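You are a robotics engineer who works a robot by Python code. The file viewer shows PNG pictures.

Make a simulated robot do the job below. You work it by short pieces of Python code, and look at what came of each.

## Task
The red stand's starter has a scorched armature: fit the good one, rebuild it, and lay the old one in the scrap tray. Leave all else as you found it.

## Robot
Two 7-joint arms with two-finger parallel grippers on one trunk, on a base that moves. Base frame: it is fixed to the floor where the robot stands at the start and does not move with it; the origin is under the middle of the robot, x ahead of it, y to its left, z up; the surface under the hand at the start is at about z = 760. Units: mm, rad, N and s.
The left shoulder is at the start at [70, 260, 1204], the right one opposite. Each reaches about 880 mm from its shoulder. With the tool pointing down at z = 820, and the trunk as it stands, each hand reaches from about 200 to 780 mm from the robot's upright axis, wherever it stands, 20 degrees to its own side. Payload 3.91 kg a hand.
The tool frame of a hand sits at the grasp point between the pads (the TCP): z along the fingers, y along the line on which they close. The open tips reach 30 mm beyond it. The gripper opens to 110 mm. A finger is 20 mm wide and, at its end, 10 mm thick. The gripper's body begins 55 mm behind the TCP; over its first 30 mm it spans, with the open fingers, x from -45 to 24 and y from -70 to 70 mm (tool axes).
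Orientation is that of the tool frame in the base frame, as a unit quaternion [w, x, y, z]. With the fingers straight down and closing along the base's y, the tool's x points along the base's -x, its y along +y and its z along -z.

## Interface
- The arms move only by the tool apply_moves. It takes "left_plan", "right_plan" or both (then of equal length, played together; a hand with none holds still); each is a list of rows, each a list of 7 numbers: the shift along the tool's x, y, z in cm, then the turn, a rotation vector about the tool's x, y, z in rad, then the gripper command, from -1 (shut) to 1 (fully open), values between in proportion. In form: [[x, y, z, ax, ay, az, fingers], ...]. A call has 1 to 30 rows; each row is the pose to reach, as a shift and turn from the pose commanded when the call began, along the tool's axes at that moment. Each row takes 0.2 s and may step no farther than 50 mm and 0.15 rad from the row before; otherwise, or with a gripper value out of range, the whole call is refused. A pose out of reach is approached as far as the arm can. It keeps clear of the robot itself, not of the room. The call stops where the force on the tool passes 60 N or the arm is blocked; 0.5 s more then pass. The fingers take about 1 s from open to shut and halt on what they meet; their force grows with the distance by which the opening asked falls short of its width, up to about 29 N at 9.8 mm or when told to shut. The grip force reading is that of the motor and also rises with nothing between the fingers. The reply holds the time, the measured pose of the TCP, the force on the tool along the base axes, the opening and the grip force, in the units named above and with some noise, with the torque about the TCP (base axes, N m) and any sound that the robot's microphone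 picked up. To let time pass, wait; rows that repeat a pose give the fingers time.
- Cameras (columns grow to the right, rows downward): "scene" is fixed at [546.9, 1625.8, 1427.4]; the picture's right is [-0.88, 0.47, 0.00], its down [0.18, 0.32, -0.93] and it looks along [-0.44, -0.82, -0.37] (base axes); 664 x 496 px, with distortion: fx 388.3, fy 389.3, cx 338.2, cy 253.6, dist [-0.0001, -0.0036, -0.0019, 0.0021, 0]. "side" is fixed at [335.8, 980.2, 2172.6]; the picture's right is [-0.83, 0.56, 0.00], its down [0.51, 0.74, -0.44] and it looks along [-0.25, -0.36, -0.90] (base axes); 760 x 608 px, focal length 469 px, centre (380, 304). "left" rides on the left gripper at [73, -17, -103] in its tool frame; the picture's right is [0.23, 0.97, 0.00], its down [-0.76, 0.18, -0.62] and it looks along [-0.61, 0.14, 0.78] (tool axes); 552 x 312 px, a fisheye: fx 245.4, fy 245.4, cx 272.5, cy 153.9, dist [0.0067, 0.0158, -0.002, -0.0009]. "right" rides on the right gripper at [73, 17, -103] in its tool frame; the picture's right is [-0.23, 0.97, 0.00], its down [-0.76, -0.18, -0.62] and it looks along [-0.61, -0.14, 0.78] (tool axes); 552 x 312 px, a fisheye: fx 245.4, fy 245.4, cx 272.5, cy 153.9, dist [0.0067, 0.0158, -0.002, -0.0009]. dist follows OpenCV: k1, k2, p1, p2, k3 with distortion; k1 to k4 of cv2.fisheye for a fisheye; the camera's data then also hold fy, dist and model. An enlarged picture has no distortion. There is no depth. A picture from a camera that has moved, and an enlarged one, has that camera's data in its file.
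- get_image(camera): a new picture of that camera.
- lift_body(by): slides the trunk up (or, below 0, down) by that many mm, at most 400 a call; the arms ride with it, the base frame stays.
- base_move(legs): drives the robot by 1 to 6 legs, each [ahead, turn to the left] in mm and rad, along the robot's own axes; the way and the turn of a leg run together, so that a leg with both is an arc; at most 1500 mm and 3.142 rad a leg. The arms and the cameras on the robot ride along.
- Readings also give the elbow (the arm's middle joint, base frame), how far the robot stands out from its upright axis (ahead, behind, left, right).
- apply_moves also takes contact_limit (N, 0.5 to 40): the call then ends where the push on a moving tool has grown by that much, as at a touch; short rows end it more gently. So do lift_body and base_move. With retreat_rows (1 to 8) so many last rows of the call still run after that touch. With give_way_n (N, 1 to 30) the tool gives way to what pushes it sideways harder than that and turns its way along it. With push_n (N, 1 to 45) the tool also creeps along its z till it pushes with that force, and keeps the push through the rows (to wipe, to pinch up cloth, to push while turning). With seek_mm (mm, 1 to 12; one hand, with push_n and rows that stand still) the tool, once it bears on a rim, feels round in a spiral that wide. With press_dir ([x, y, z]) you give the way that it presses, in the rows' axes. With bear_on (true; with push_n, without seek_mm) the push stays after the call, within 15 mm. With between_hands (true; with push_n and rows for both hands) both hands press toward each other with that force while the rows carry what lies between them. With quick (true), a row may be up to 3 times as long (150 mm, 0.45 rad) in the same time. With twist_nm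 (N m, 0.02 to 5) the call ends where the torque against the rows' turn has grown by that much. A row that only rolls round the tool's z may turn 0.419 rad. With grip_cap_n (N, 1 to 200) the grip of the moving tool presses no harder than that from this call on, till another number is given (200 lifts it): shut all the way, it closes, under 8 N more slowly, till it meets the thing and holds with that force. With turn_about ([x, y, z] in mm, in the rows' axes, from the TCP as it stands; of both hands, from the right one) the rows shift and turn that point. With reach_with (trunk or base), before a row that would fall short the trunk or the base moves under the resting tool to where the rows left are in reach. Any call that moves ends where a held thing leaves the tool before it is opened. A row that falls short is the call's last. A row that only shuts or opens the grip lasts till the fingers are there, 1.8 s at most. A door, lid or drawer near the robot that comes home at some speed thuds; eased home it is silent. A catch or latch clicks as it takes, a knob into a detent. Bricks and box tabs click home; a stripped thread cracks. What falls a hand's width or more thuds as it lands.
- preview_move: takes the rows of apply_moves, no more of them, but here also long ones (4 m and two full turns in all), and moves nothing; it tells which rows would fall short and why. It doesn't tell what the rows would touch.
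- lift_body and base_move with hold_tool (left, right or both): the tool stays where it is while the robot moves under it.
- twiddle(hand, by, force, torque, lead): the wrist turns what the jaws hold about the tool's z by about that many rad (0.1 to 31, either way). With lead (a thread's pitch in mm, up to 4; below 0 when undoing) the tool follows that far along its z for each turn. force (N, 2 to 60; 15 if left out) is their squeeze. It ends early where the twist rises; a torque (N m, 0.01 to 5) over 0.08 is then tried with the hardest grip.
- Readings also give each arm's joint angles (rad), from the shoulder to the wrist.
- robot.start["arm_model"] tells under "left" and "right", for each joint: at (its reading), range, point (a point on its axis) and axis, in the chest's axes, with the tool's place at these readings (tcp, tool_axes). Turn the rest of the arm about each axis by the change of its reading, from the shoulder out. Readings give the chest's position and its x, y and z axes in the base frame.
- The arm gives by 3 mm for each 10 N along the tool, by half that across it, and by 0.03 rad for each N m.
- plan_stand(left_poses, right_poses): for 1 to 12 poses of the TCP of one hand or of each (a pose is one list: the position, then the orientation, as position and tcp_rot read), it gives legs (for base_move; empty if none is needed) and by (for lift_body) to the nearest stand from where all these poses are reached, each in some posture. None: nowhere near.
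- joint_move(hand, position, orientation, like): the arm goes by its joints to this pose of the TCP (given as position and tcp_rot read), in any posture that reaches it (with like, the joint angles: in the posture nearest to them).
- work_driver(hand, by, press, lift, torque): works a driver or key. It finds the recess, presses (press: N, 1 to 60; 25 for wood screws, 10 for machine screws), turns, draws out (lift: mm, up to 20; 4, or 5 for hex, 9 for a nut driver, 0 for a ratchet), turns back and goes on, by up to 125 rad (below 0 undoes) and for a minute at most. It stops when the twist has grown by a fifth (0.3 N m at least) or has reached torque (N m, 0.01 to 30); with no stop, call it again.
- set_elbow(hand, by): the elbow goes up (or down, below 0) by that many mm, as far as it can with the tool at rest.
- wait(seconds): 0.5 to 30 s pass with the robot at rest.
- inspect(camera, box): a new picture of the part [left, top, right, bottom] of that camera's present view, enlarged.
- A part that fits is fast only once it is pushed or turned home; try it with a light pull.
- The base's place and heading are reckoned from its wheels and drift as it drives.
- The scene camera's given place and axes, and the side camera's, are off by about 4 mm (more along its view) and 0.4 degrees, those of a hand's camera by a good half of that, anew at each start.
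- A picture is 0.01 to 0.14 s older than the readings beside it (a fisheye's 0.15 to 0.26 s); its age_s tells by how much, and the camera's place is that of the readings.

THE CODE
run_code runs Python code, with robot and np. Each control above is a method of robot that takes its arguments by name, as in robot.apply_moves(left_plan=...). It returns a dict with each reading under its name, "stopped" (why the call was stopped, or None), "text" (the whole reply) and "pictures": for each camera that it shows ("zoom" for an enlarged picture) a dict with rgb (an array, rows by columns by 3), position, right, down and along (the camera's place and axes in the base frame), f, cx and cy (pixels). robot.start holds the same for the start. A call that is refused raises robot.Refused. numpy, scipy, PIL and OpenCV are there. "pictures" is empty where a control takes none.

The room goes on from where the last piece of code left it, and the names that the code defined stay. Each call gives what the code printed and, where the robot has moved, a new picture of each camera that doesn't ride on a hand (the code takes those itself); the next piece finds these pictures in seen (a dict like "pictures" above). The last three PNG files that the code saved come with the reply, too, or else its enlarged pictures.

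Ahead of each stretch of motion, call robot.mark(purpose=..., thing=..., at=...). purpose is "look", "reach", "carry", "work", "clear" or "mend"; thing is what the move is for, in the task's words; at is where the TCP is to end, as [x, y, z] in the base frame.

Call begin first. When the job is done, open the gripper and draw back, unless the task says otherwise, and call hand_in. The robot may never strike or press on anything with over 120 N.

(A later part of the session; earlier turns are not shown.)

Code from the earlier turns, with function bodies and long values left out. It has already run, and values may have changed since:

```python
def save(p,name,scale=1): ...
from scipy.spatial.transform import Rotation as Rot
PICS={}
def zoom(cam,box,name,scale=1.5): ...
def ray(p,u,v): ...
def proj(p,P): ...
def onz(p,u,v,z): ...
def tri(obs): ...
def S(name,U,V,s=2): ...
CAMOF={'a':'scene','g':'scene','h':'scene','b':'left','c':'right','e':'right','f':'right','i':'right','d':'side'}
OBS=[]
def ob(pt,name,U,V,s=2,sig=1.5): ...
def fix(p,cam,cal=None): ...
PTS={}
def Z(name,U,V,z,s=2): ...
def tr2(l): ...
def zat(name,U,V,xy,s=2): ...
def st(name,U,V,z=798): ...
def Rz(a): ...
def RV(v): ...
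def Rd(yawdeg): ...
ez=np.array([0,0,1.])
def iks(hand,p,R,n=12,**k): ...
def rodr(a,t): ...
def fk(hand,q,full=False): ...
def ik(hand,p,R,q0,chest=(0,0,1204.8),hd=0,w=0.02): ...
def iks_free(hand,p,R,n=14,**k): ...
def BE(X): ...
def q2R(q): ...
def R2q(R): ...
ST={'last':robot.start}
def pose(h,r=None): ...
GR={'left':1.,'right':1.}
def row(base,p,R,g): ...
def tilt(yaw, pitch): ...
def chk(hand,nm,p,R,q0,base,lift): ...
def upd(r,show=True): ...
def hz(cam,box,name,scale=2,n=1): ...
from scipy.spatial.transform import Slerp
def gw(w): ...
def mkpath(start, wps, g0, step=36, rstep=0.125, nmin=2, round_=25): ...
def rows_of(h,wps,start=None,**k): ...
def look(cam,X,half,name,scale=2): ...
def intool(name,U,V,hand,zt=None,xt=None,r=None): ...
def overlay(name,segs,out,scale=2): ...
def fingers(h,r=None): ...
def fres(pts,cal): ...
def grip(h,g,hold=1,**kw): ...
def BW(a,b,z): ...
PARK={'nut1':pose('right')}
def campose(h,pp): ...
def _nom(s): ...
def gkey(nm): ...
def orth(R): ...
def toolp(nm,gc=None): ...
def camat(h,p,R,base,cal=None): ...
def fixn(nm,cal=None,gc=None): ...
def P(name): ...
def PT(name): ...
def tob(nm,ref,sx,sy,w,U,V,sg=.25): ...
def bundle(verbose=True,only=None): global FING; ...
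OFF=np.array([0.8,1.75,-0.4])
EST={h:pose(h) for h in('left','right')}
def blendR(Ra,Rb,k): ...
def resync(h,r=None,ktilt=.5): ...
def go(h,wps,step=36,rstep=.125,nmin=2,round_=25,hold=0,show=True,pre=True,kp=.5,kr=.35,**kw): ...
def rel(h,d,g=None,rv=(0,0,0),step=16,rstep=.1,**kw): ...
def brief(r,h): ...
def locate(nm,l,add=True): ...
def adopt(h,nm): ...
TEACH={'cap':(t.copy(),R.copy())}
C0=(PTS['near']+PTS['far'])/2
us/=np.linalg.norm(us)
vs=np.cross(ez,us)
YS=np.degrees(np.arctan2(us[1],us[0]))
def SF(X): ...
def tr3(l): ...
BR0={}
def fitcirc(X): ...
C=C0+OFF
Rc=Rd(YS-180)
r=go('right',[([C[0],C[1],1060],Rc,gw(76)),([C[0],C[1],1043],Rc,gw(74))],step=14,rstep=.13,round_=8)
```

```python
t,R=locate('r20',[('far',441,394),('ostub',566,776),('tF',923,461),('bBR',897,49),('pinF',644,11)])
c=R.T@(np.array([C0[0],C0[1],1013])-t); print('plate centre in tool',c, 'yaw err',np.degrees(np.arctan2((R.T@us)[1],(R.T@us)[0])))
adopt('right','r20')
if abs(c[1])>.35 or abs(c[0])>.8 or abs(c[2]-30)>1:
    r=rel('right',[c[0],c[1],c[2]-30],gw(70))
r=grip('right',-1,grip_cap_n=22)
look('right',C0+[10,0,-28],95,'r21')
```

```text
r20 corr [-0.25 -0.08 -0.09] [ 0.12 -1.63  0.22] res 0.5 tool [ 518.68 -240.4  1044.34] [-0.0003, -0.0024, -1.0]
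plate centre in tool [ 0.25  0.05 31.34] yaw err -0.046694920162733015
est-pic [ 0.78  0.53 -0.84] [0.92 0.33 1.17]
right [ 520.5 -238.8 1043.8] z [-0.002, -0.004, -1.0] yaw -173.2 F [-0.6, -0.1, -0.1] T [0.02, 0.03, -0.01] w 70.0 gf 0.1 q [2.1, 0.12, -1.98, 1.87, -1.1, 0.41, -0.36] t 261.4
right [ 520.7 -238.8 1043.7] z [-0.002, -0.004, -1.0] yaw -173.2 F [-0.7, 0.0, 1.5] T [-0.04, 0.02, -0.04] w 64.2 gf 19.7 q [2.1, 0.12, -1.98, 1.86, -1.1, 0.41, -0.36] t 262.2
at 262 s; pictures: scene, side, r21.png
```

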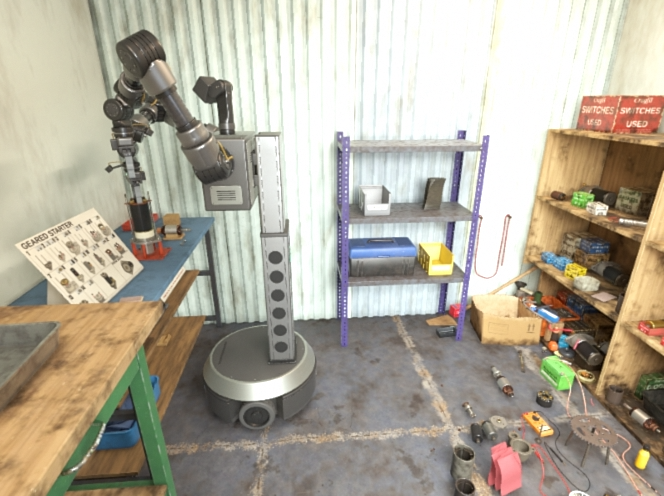

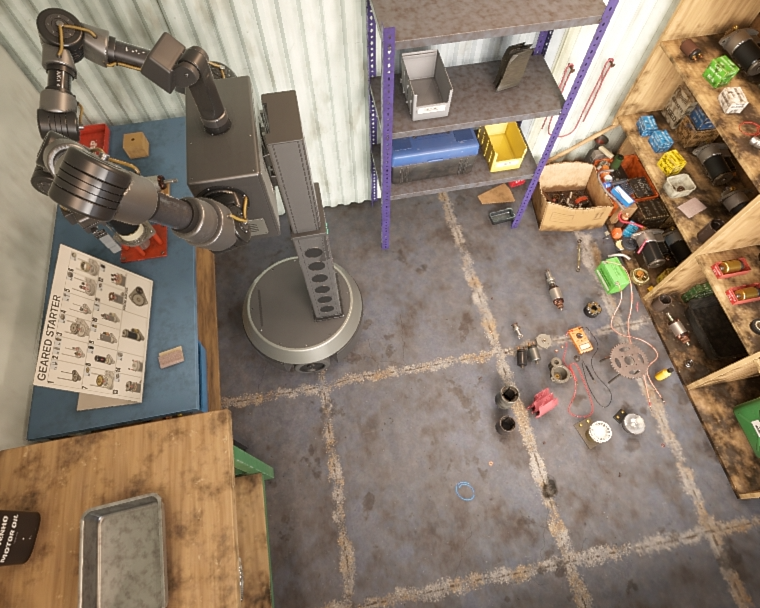

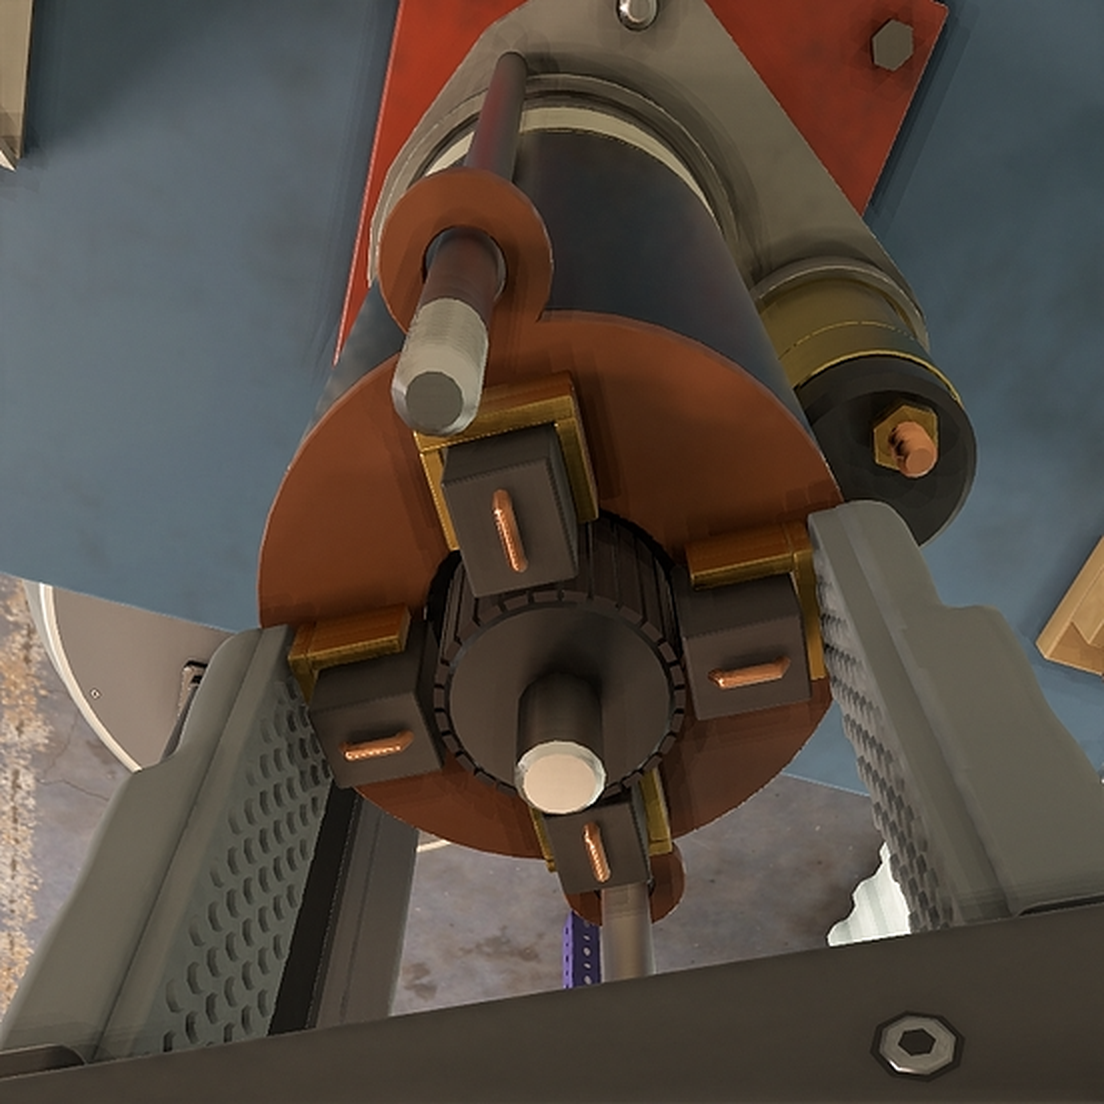

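```python
t,R=locate('r21',[('far',434,402),('ostub',560,781),('tF',918,459),('bBR',893,45),('pinF',638,7)])
TEACH['plate']=(t.copy(),R.copy()); print(R.T@(np.array([C0[0],C0[1],1013])-t))
PLP=BW(690,-180,0)
robot.mark(purpose='carry',thing='the brush plate with its brushes',at=list(PLP+[0,0,795]))
p,R=EST['right']
r=go('right',[(p+[0,0,56],R,-1)],step=4.5,contact_limit=12)
look('right',C0+[10,0,28],95,'r22'); look('scene',C+[0,0,0],18,'s8')
```

```text
r21 corr [ 0.01 -0.59 -0.18] [ 0.41 -0.14 -0.05] res 0.5 tool [ 519.45 -240.43 1043.27] [-0.0007, -0.0018, -1.0]
[-0.51 -0.05 30.27]
right [ 520.2 -241.2 1098.6] z [-0.002, -0.002, -1.0] yaw -173.2 F [-0.2, -0.3, -1.9] T [0.0, 0.03, -0.01] w 64.2 gf 19.8 q [2.21, 0.13, -1.94, 1.83, -1.14, 0.55, -0.4] t 265.4
at 265 s; pictures: scene, side, r22.png, s8.png
```

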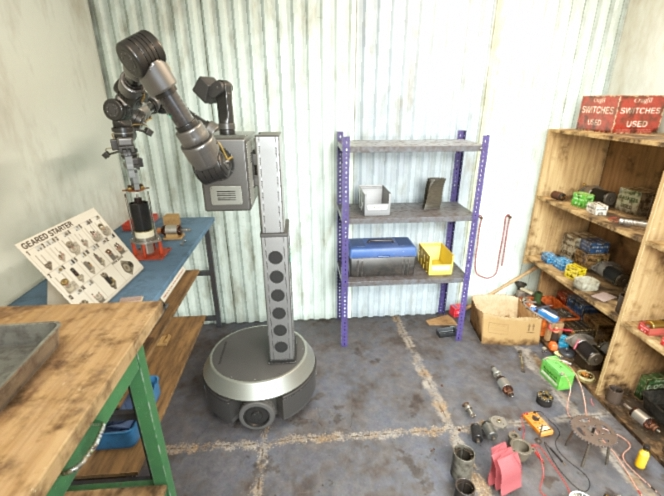

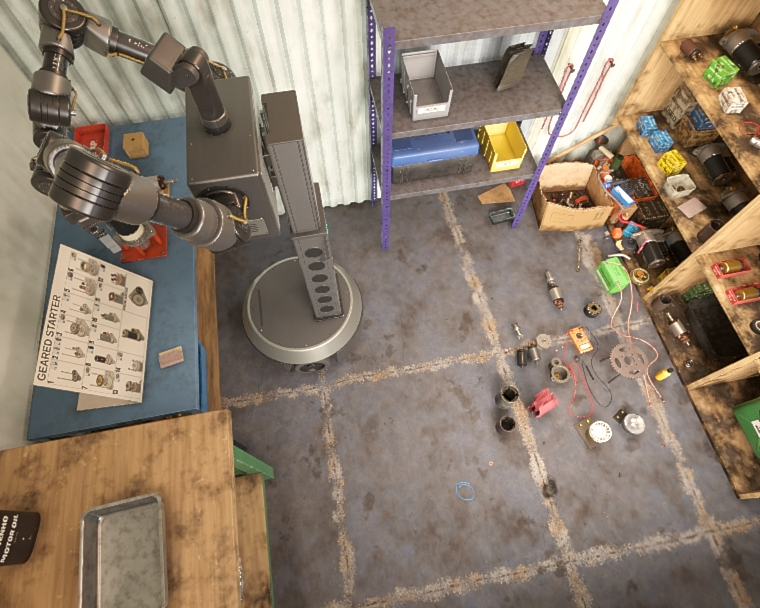

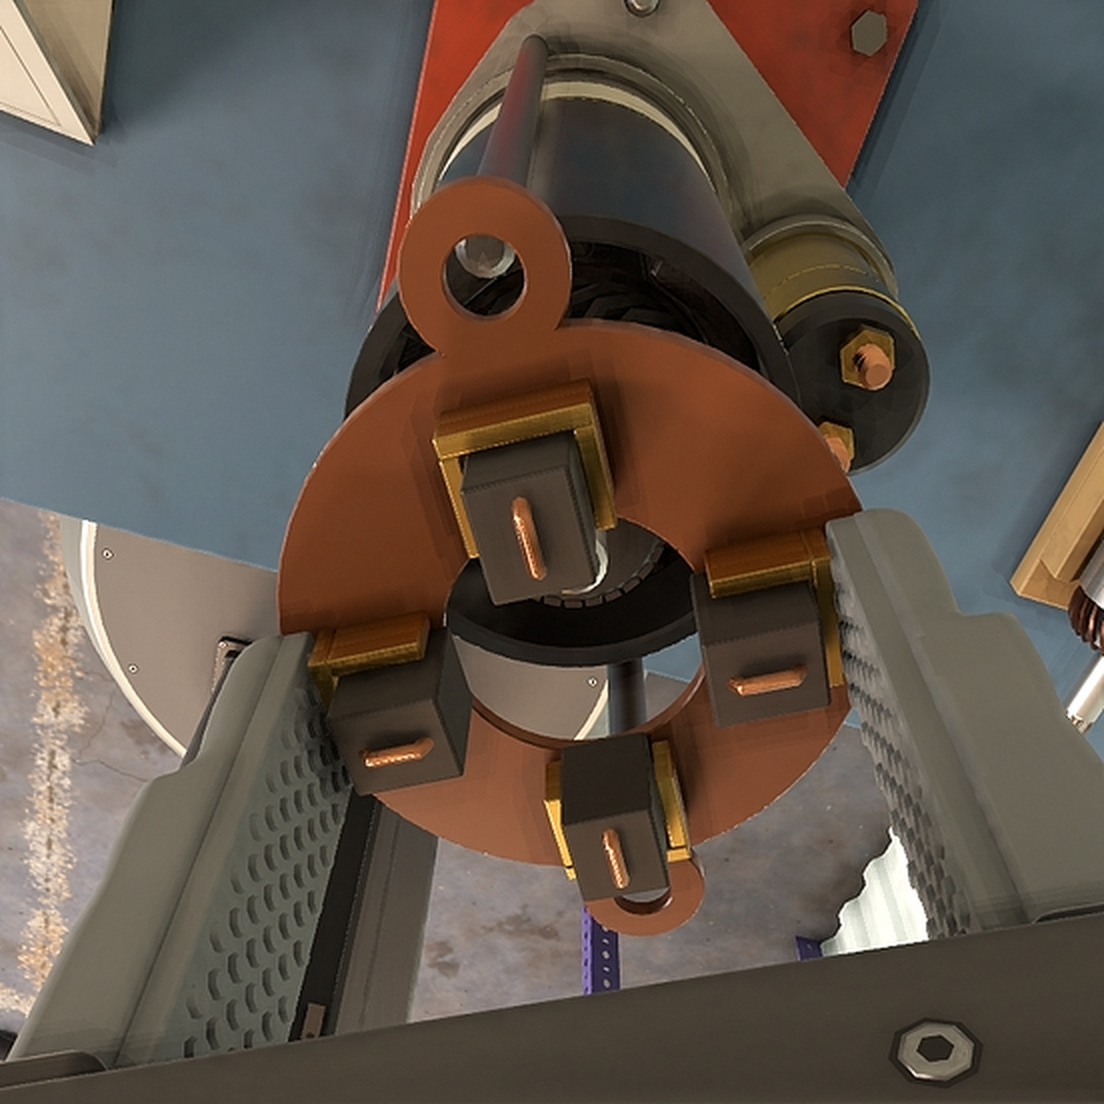

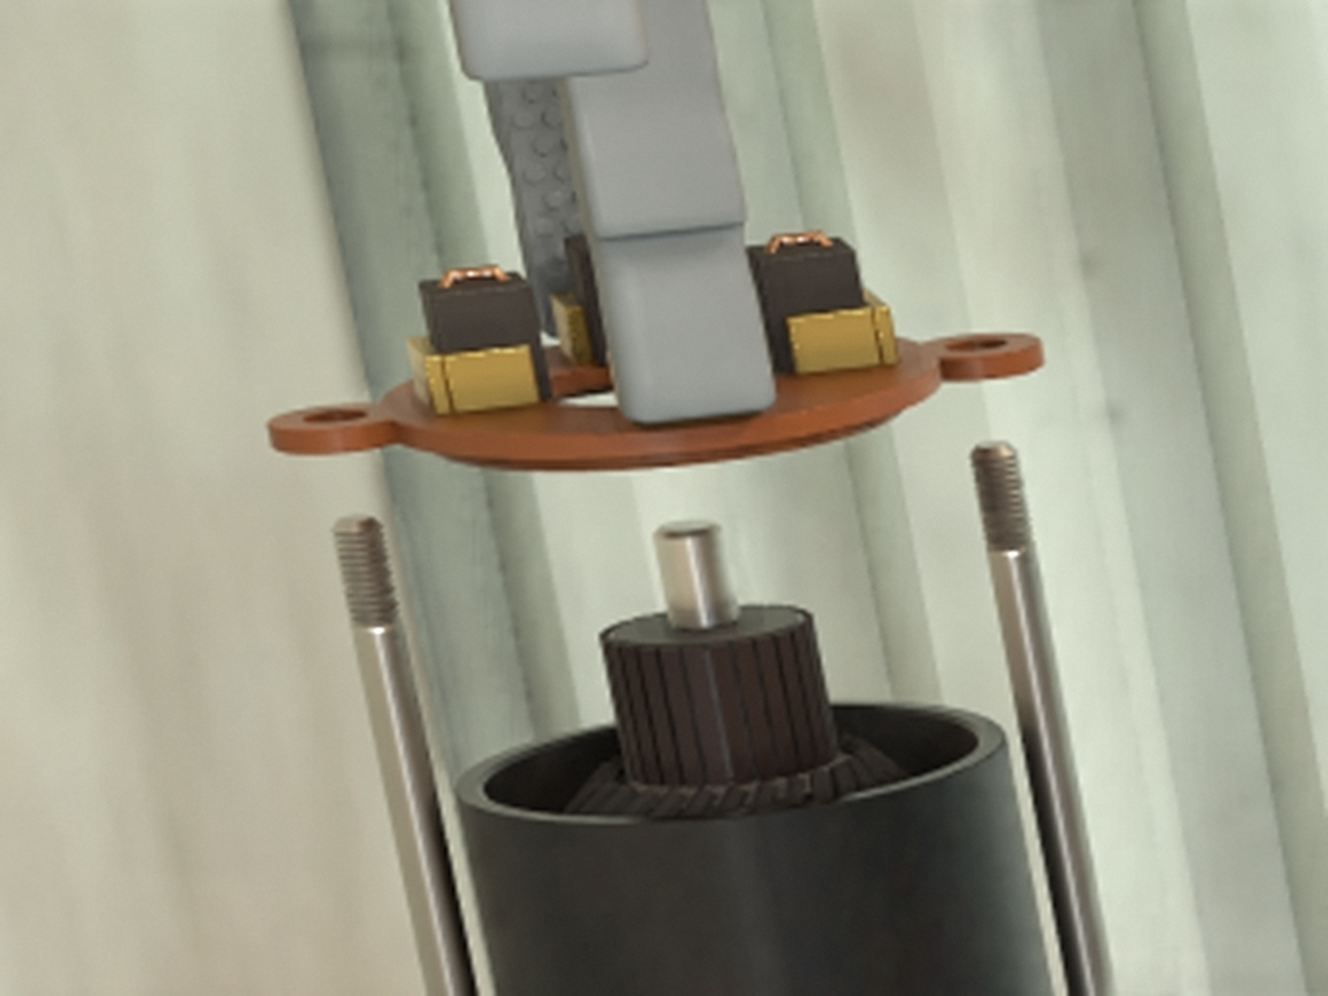

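```python
PICS['s9']=PICS['s8']; CAMOF['s9']='scene'
def smooth_rows(h,wps,n,round_=40):
    st_=EST[h]; Ps=np.array([st_[0]]+[np.array(w[0],float) for w in wps]); Rs=[st_[1]]+[w[1] for w in wps]; Gs=[GR[h]]+[w[2] for w in wps]
    L=[max(np.linalg.norm(Ps[i+1]-Ps[i]),Rot.from_matrix(Rs[i].T@Rs[i+1]).magnitude()*300,1e-3) for i in range(len(wps))]; T=np.concatenate([[0],np.cumsum(L)]); sl=Slerp(T,Rot.from_matrix(np.array(Rs)))
    k=max(2,min(6,n//3)); v=np.ones(n); ramp=(np.arange(k)+.6)/(k+.6); v[:k]=ramp; v[-k:]=ramp[::-1]; ts=np.cumsum(v)/v.sum()*T[-1]
    lin=lambda t:np.array([np.interp(t,T,Ps[:,j]) for j in range(3)]); out=[]
    for t in ts:
        t=min(t,T[-1]); hh=min(round_,t,T[-1]-t); out.append((np.mean([lin(t+hh*u) for u in np.linspace(-1,1,11)],0),sl(t).as_matrix(),float(np.interp(t,T,Gs))))
    return out
def run(h,path,hold=0,kp=.5,kr=.35,**kw):
    st_=EST[h]; rows=[row(st_,*w) for w in path]; rows+=[rows[-1]]*hold
    pv=robot.preview_move(**{h+'_plan':rows})['text']
    if 'every row is in reach' not in pv: print('PREVIEW',pv); raise RuntimeError('not in reach')
    r=robot.apply_moves(**{h+'_plan':rows},**kw); GR[h]=rows[-1][6]; ST['last']=r
    p,R=pose(h,r); pe,Re=path[-1][:2]
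    if r['stopped'] is None and not any(k in kw for k in('push_n','give_way_n')) and np.linalg.norm(p-pe)<8: EST[h]=(pe+kp*(p-pe),blendR(Re,R,kr))
    else: EST[h]=(p,blendR(Re,R,kr) if Rot.from_matrix(Re.T@R).magnitude()<.02 else R)
    brief(r,h); return r
p,R=EST['right']
r=run('right',smooth_rows('right',[(p+[0,0,12],Rc,-1),(BW(665,-150,1100),Rc,-1),(PLP+[0,0,990],Rc,-1),(PLP+[0,0,803],Rc,-1)],28,round_=35))
if r['stopped'] is None:
    r=go('right',[(PLP+[0,0,790],Rc,-1)],step=1.6,contact_limit=3)
look('right',PLP+[10,0,775],95,'r23')
```

```text
right [ 559.2 -441.4  802.2] z [0.0, 0.0, -1.0] yaw -173.3 F [0.1, -0.4, -0.5] T [0.02, 0.0, 0.0] w 64.2 gf 19.6 q [1.6, 0.34, -2.19, 1.34, -0.97, 0.16, -1.05] t 271.4
right [ 560.  -440.8  797.8] z [0.0, 0.0, -1.0] yaw -173.3 F [0.4, 0.8, 0.2] T [-0.08, 0.0, 0.0] w 64.2 gf 20.0 q [1.59, 0.33, -2.2, 1.33, -0.97, 0.15, -1.05] t 272.9
   >> stopped in row 5 (right hand): the force on the tool changed by as much as was asked; the commanded pose now lies on the row's line, as far along as the tool got |
at 273 s; pictures: scene, side, r23.png
```

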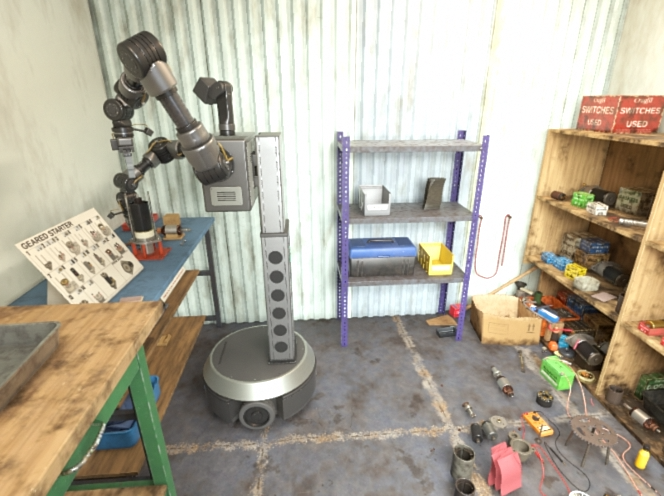

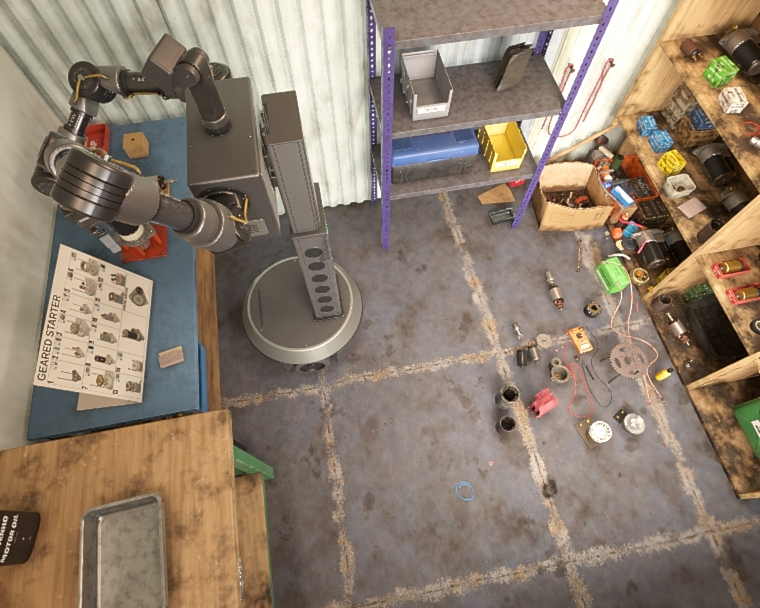

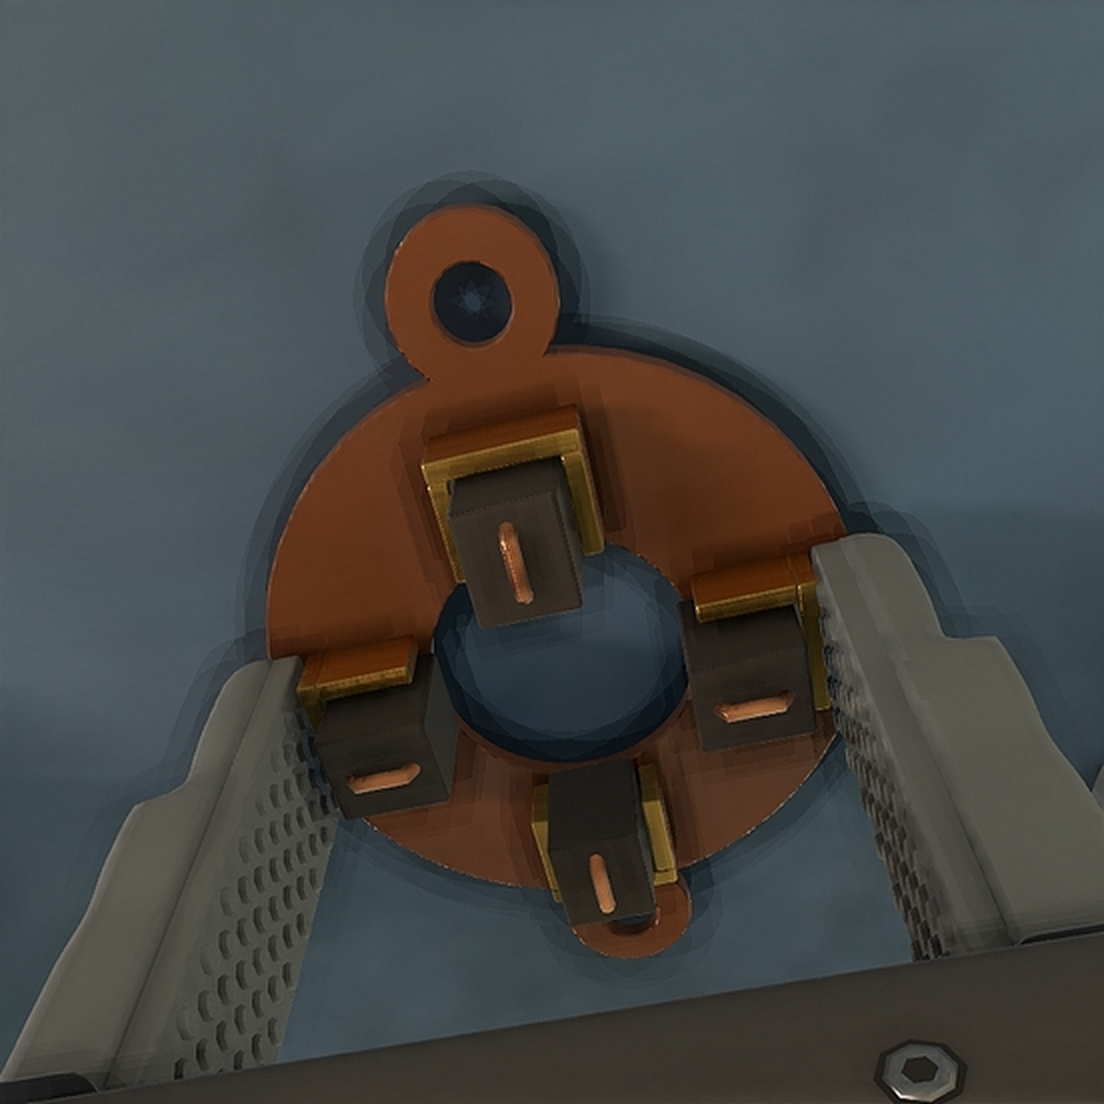

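```python
PARK['plate']=pose('right')
robot.mark(purpose='clear',thing='the brush plate',at=list(PLP+[0,0,850]))
r=grip('right',gw(76),grip_cap_n=200)
p,R=EST['right']
robot.mark(purpose='reach',thing='the scorched armature',at=[C[0],C[1],1041.5])
r=go('right',[(p+[0,0,70],R,gw(76)),(PLP+[0,0,990],Rc,gw(65)),(BW(660,-140,1115),Rc,gw(50)),([C[0],C[1],1120],Rc,gw(46)),([C[0],C[1],1080],Rc,gw(46))],round_=30)
look('right',C0+[12,0,-45],95,'r24')
```

```text
right [ 558.7 -440.9  798.3] z [0.0, 0.0, -1.0] yaw -173.3 F [0.0, 0.2, 0.9] T [-0.02, -0.01, -0.02] w 76.4 gf 0.1 q [1.59, 0.33, -2.2, 1.34, -0.97, 0.15, -1.05] t 273.4
right [ 518.5 -239.5 1080.9] z [-0.0, 0.004, -1.0] yaw -173.3 F [0.3, 1.1, 0.3] T [-0.02, -0.01, -0.01] w 46.2 gf 0.0 q [2.15, 0.14, -1.9, 1.84, -1.18, 0.49, -0.39] t 277.2
at 277 s; pictures: scene, side, r24.png
```

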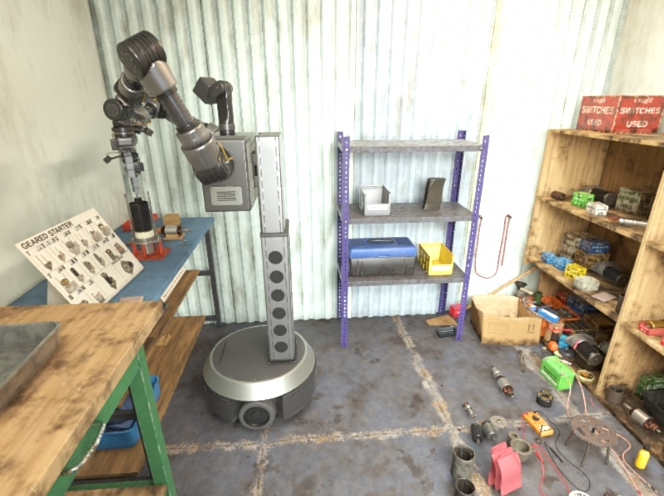

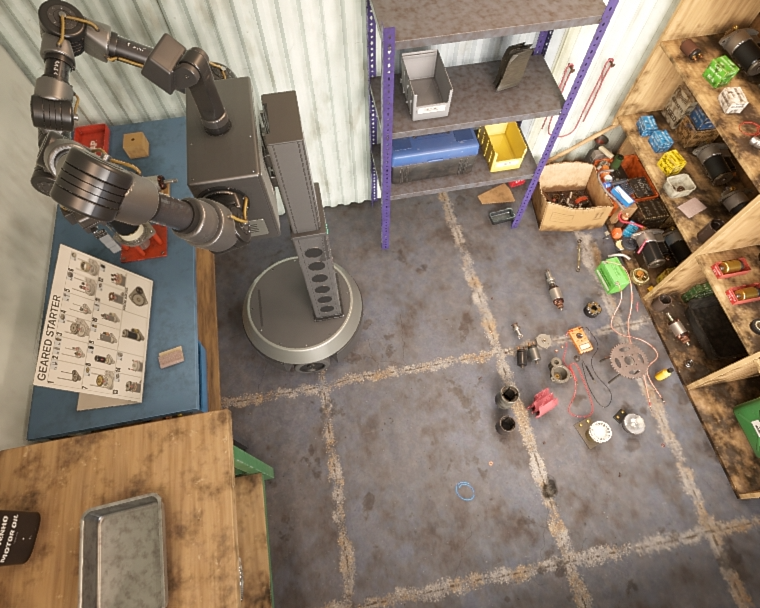

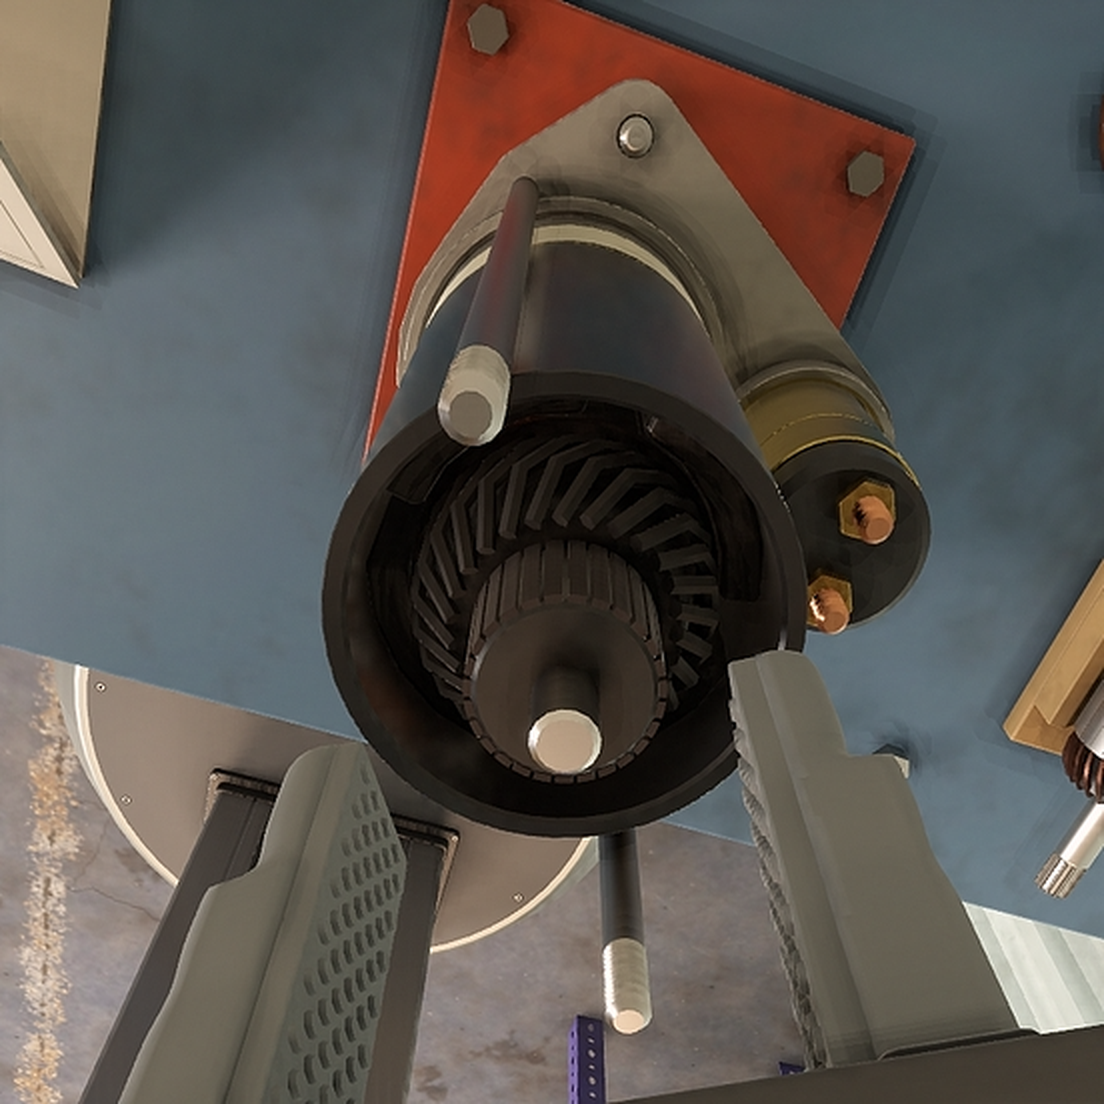

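```python
t,R=locate('r24',[('far',471,414),('near',628,1021),('ostub',565,742),('tF',877,526),('tN',833,621),('bBR',865,173),('pinF',636,133),('bBL',488,28)])
adopt('right','r24')
r=go('right',[([C[0],C[1],1041.6],Rc,gw(42))],step=14)
assert r['stopped'] is None and abs(r['right_ft_force'][2])<3
r=grip('right',-1)
look('right',C0+[12,0,-28],95,'r25')
robot.mark(purpose='carry',thing='the scorched armature',at=[364,-673,948])
p,R=EST['right']
r=go('right',[(p+[0,0,55],R,-1)],step=6,contact_limit=30)
look('right',C0+[0,0,20],95,'r26'); look('scene',C+[0,0,-40],38,'s8')
```

```text
r24 corr [-1.48  0.58 -0.02] [-0.38  1.53  0.29] res 1.5 tool [ 518.74 -239.81 1080.15] [-0.0007, 0.0038, -1.0]
est-pic [0.37 0.69 0.3 ] [-2.43 -0.61  0.92]
right [ 520.1 -240.1 1044.1] z [-0.002, 0.004, -1.0] yaw -173.3 F [-0.2, 0.4, -0.4] T [0.01, -0.01, 0.03] w 42.5 gf 0.1 q [2.08, 0.14, -1.92, 1.86, -1.16, 0.4, -0.37] t 278.2
right [ 520.2 -240.  1044.1] z [-0.002, 0.004, -1.0] yaw -173.3 F [-0.3, 0.1, 0.5] T [0.0, 0.01, 0.0] w 29.5 gf 29.0 q [2.08, 0.14, -1.93, 1.86, -1.16, 0.4, -0.38] t 279.2
right [ 519.2 -239.4 1097.6] z [-0.002, 0.004, -1.0] yaw -173.3 F [0.2, 0.1, -9.2] T [-0.05, 0.03, -0.01] w 29.5 gf 28.7 q [2.18, 0.15, -1.88, 1.83, -1.2, 0.53, -0.4] t 282.8
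at 283 s; pictures: scene, side, r25.png, r26.png, s8.png
```

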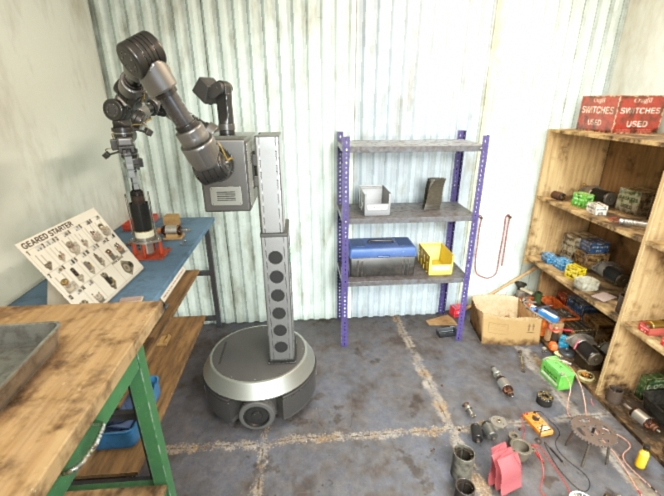

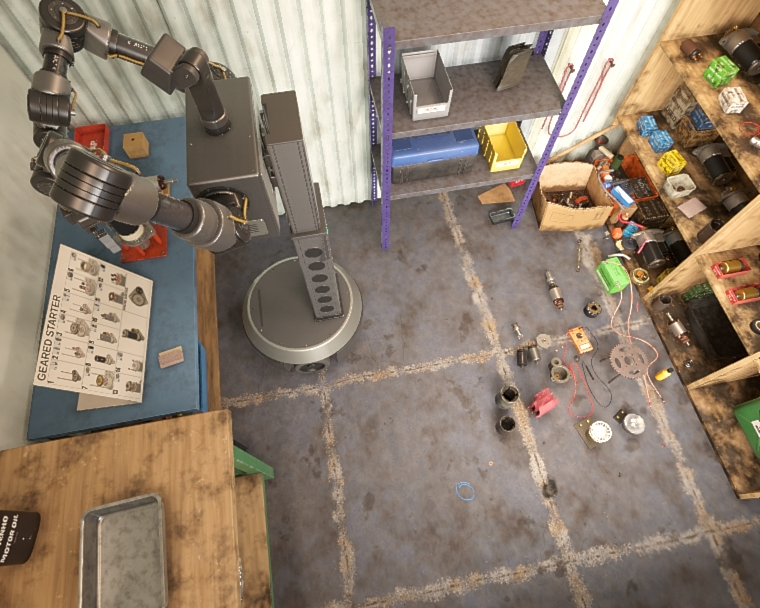

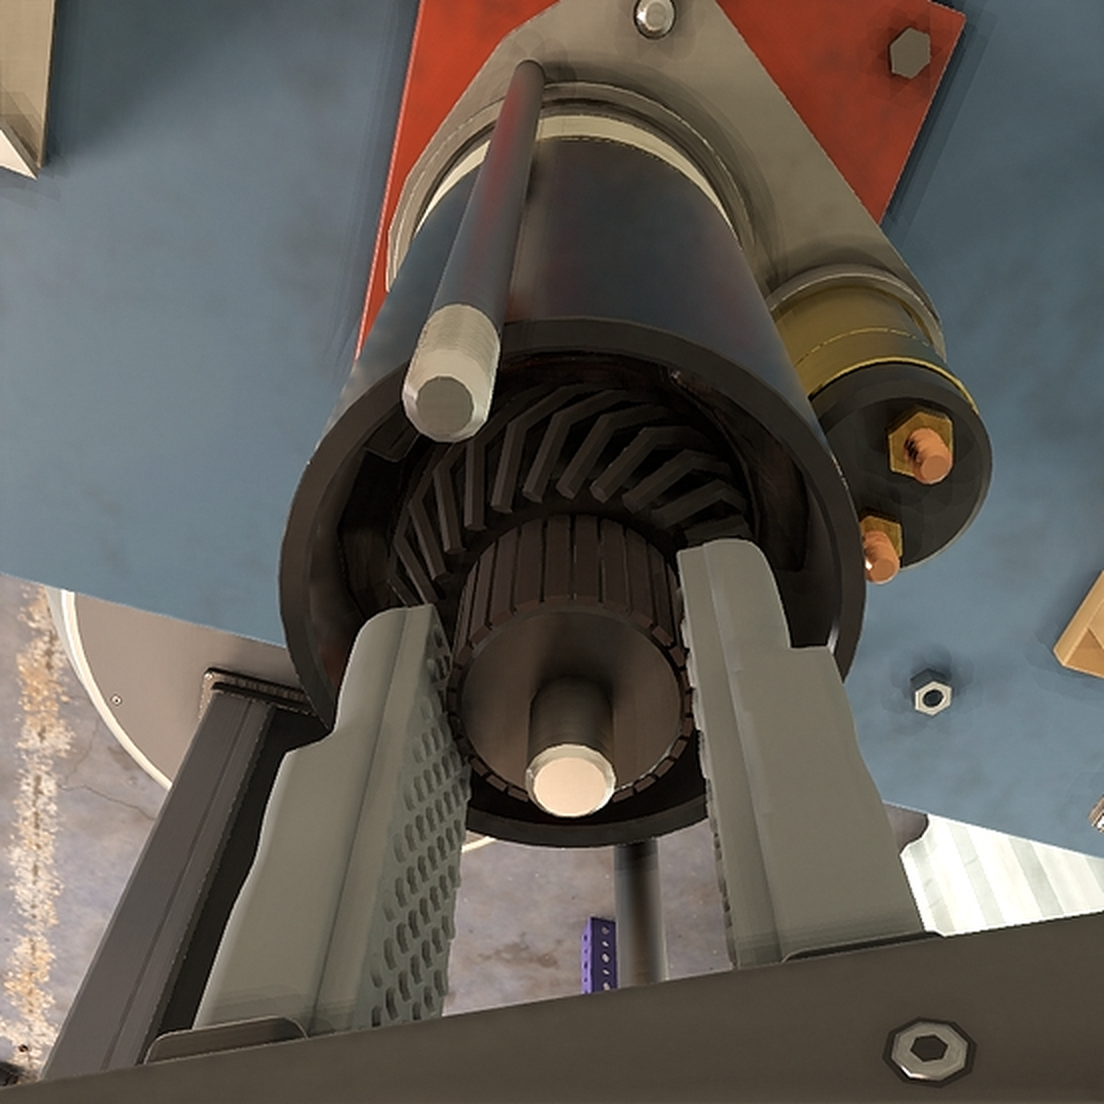

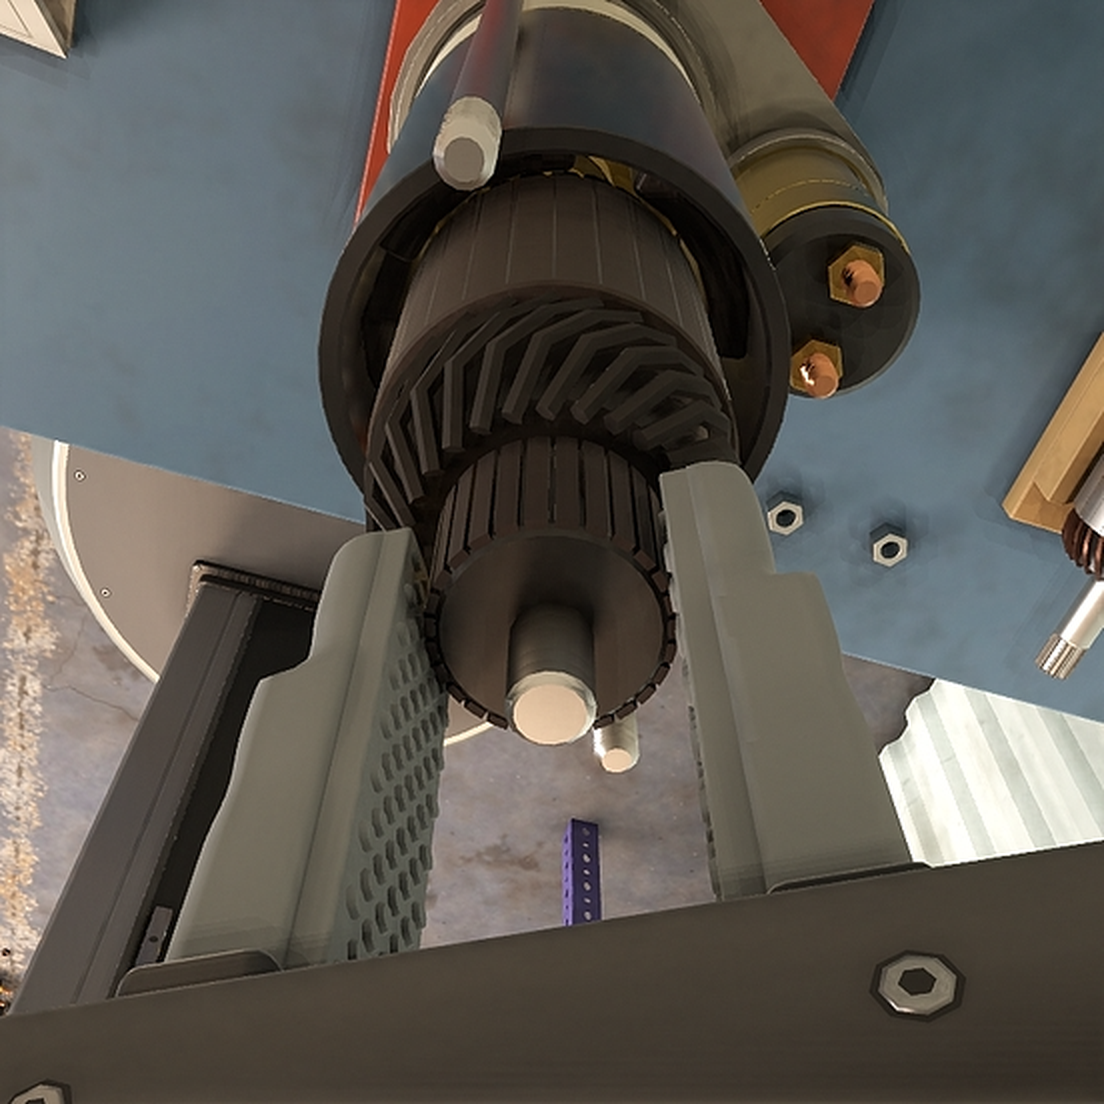

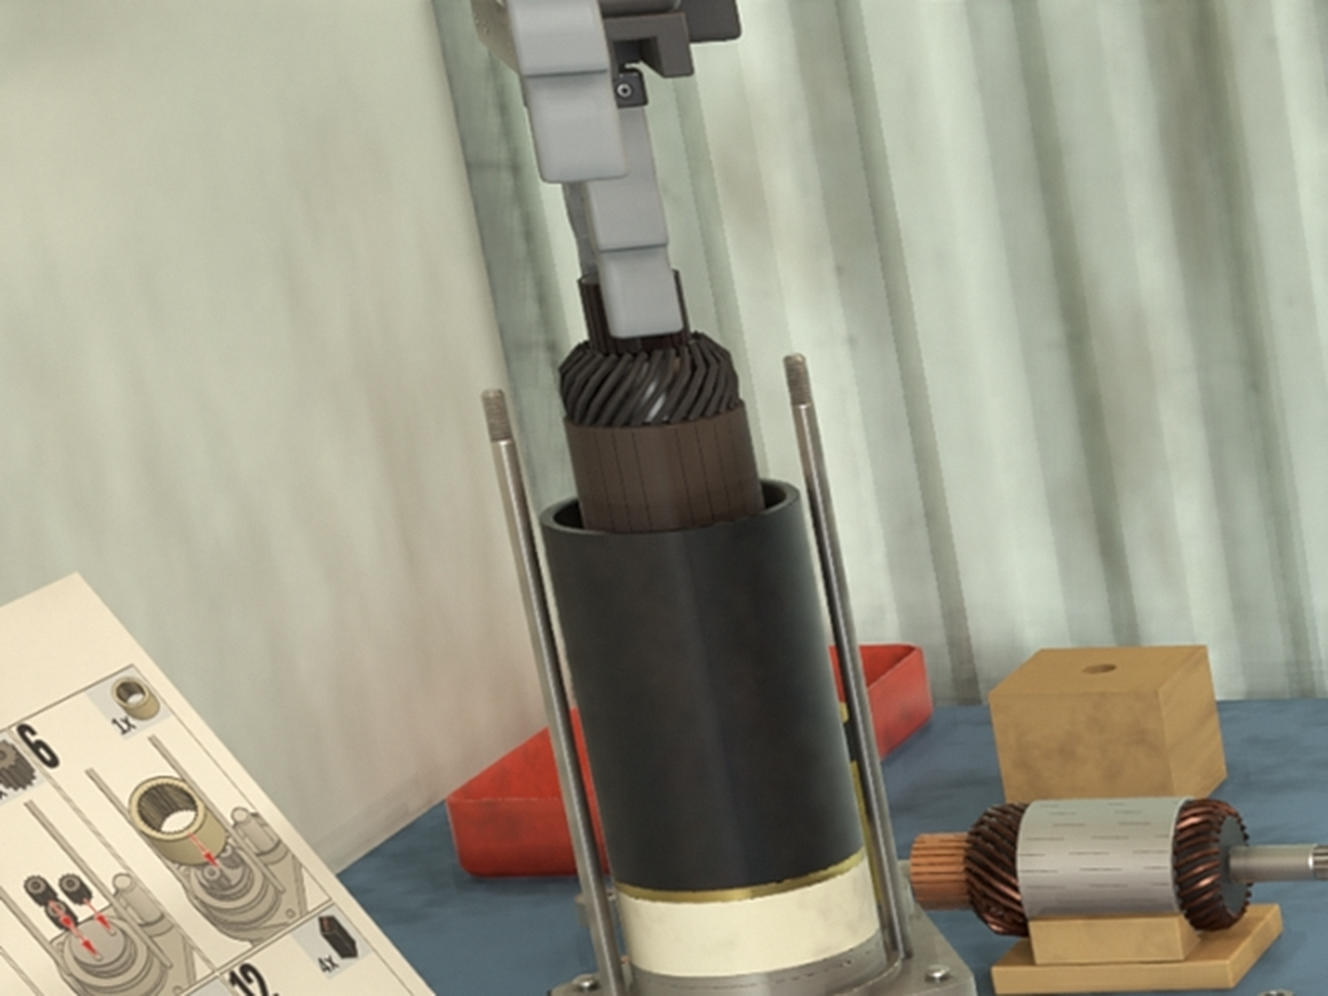

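```python
t,R=locate('r25',[('far',444,406),('ostub',570,783),('tF',932,467),('bBR',910,53),('pinF',655,15),('nut2',932,698)])
STUB_T=R.T@(PTS['ostub']-t); AX_T=R.T@np.array([0,0,-1.]); print('stub in tool',STUB_T,AX_T*1e3)
t,R=locate('r26',[('far',464,161),('near',618,758),('tF',865,291),('tN',825,384),('nut1',785,516),('nut2',889,549)])
p,R=EST['right']
r=go('right',[(p+[0,0,116],R,-1)],step=14)
look('scene',C0+[0,0,-5],11,'s10'); look('left',C0+[0,0,0],30,'l6'); look('scene',C0+[0,0,50],36,'s8')
```

```text
r25 corr [-0.85  0.06  0.64] [ 0.8  -1.97  1.25] res 0.7 tool [ 519.29 -240.72 1043.61] [0.0001, 0.0039, -1.0]
stub in tool [-0.26 -0.03 -1.1 ] [ -0.59   3.83 999.99]
r26 corr [-0.77  0.47  1.08] [-0.9   0.8  -0.19] res 1.5 tool [ 518.76 -240.36 1097.66] [0.0, 0.0038, -1.0]
right [ 518.6 -239.1 1214.6] z [-0.002, 0.004, -1.0] yaw -173.3 F [0.1, 0.1, -9.6] T [-0.02, 0.01, 0.01] w 29.5 gf 28.4 q [2.43, 0.11, -1.92, 1.65, -1.26, 0.83, -0.57] t 285.3
at 285 s; pictures: scene, side, s10.png, l6.png, s8.png
```

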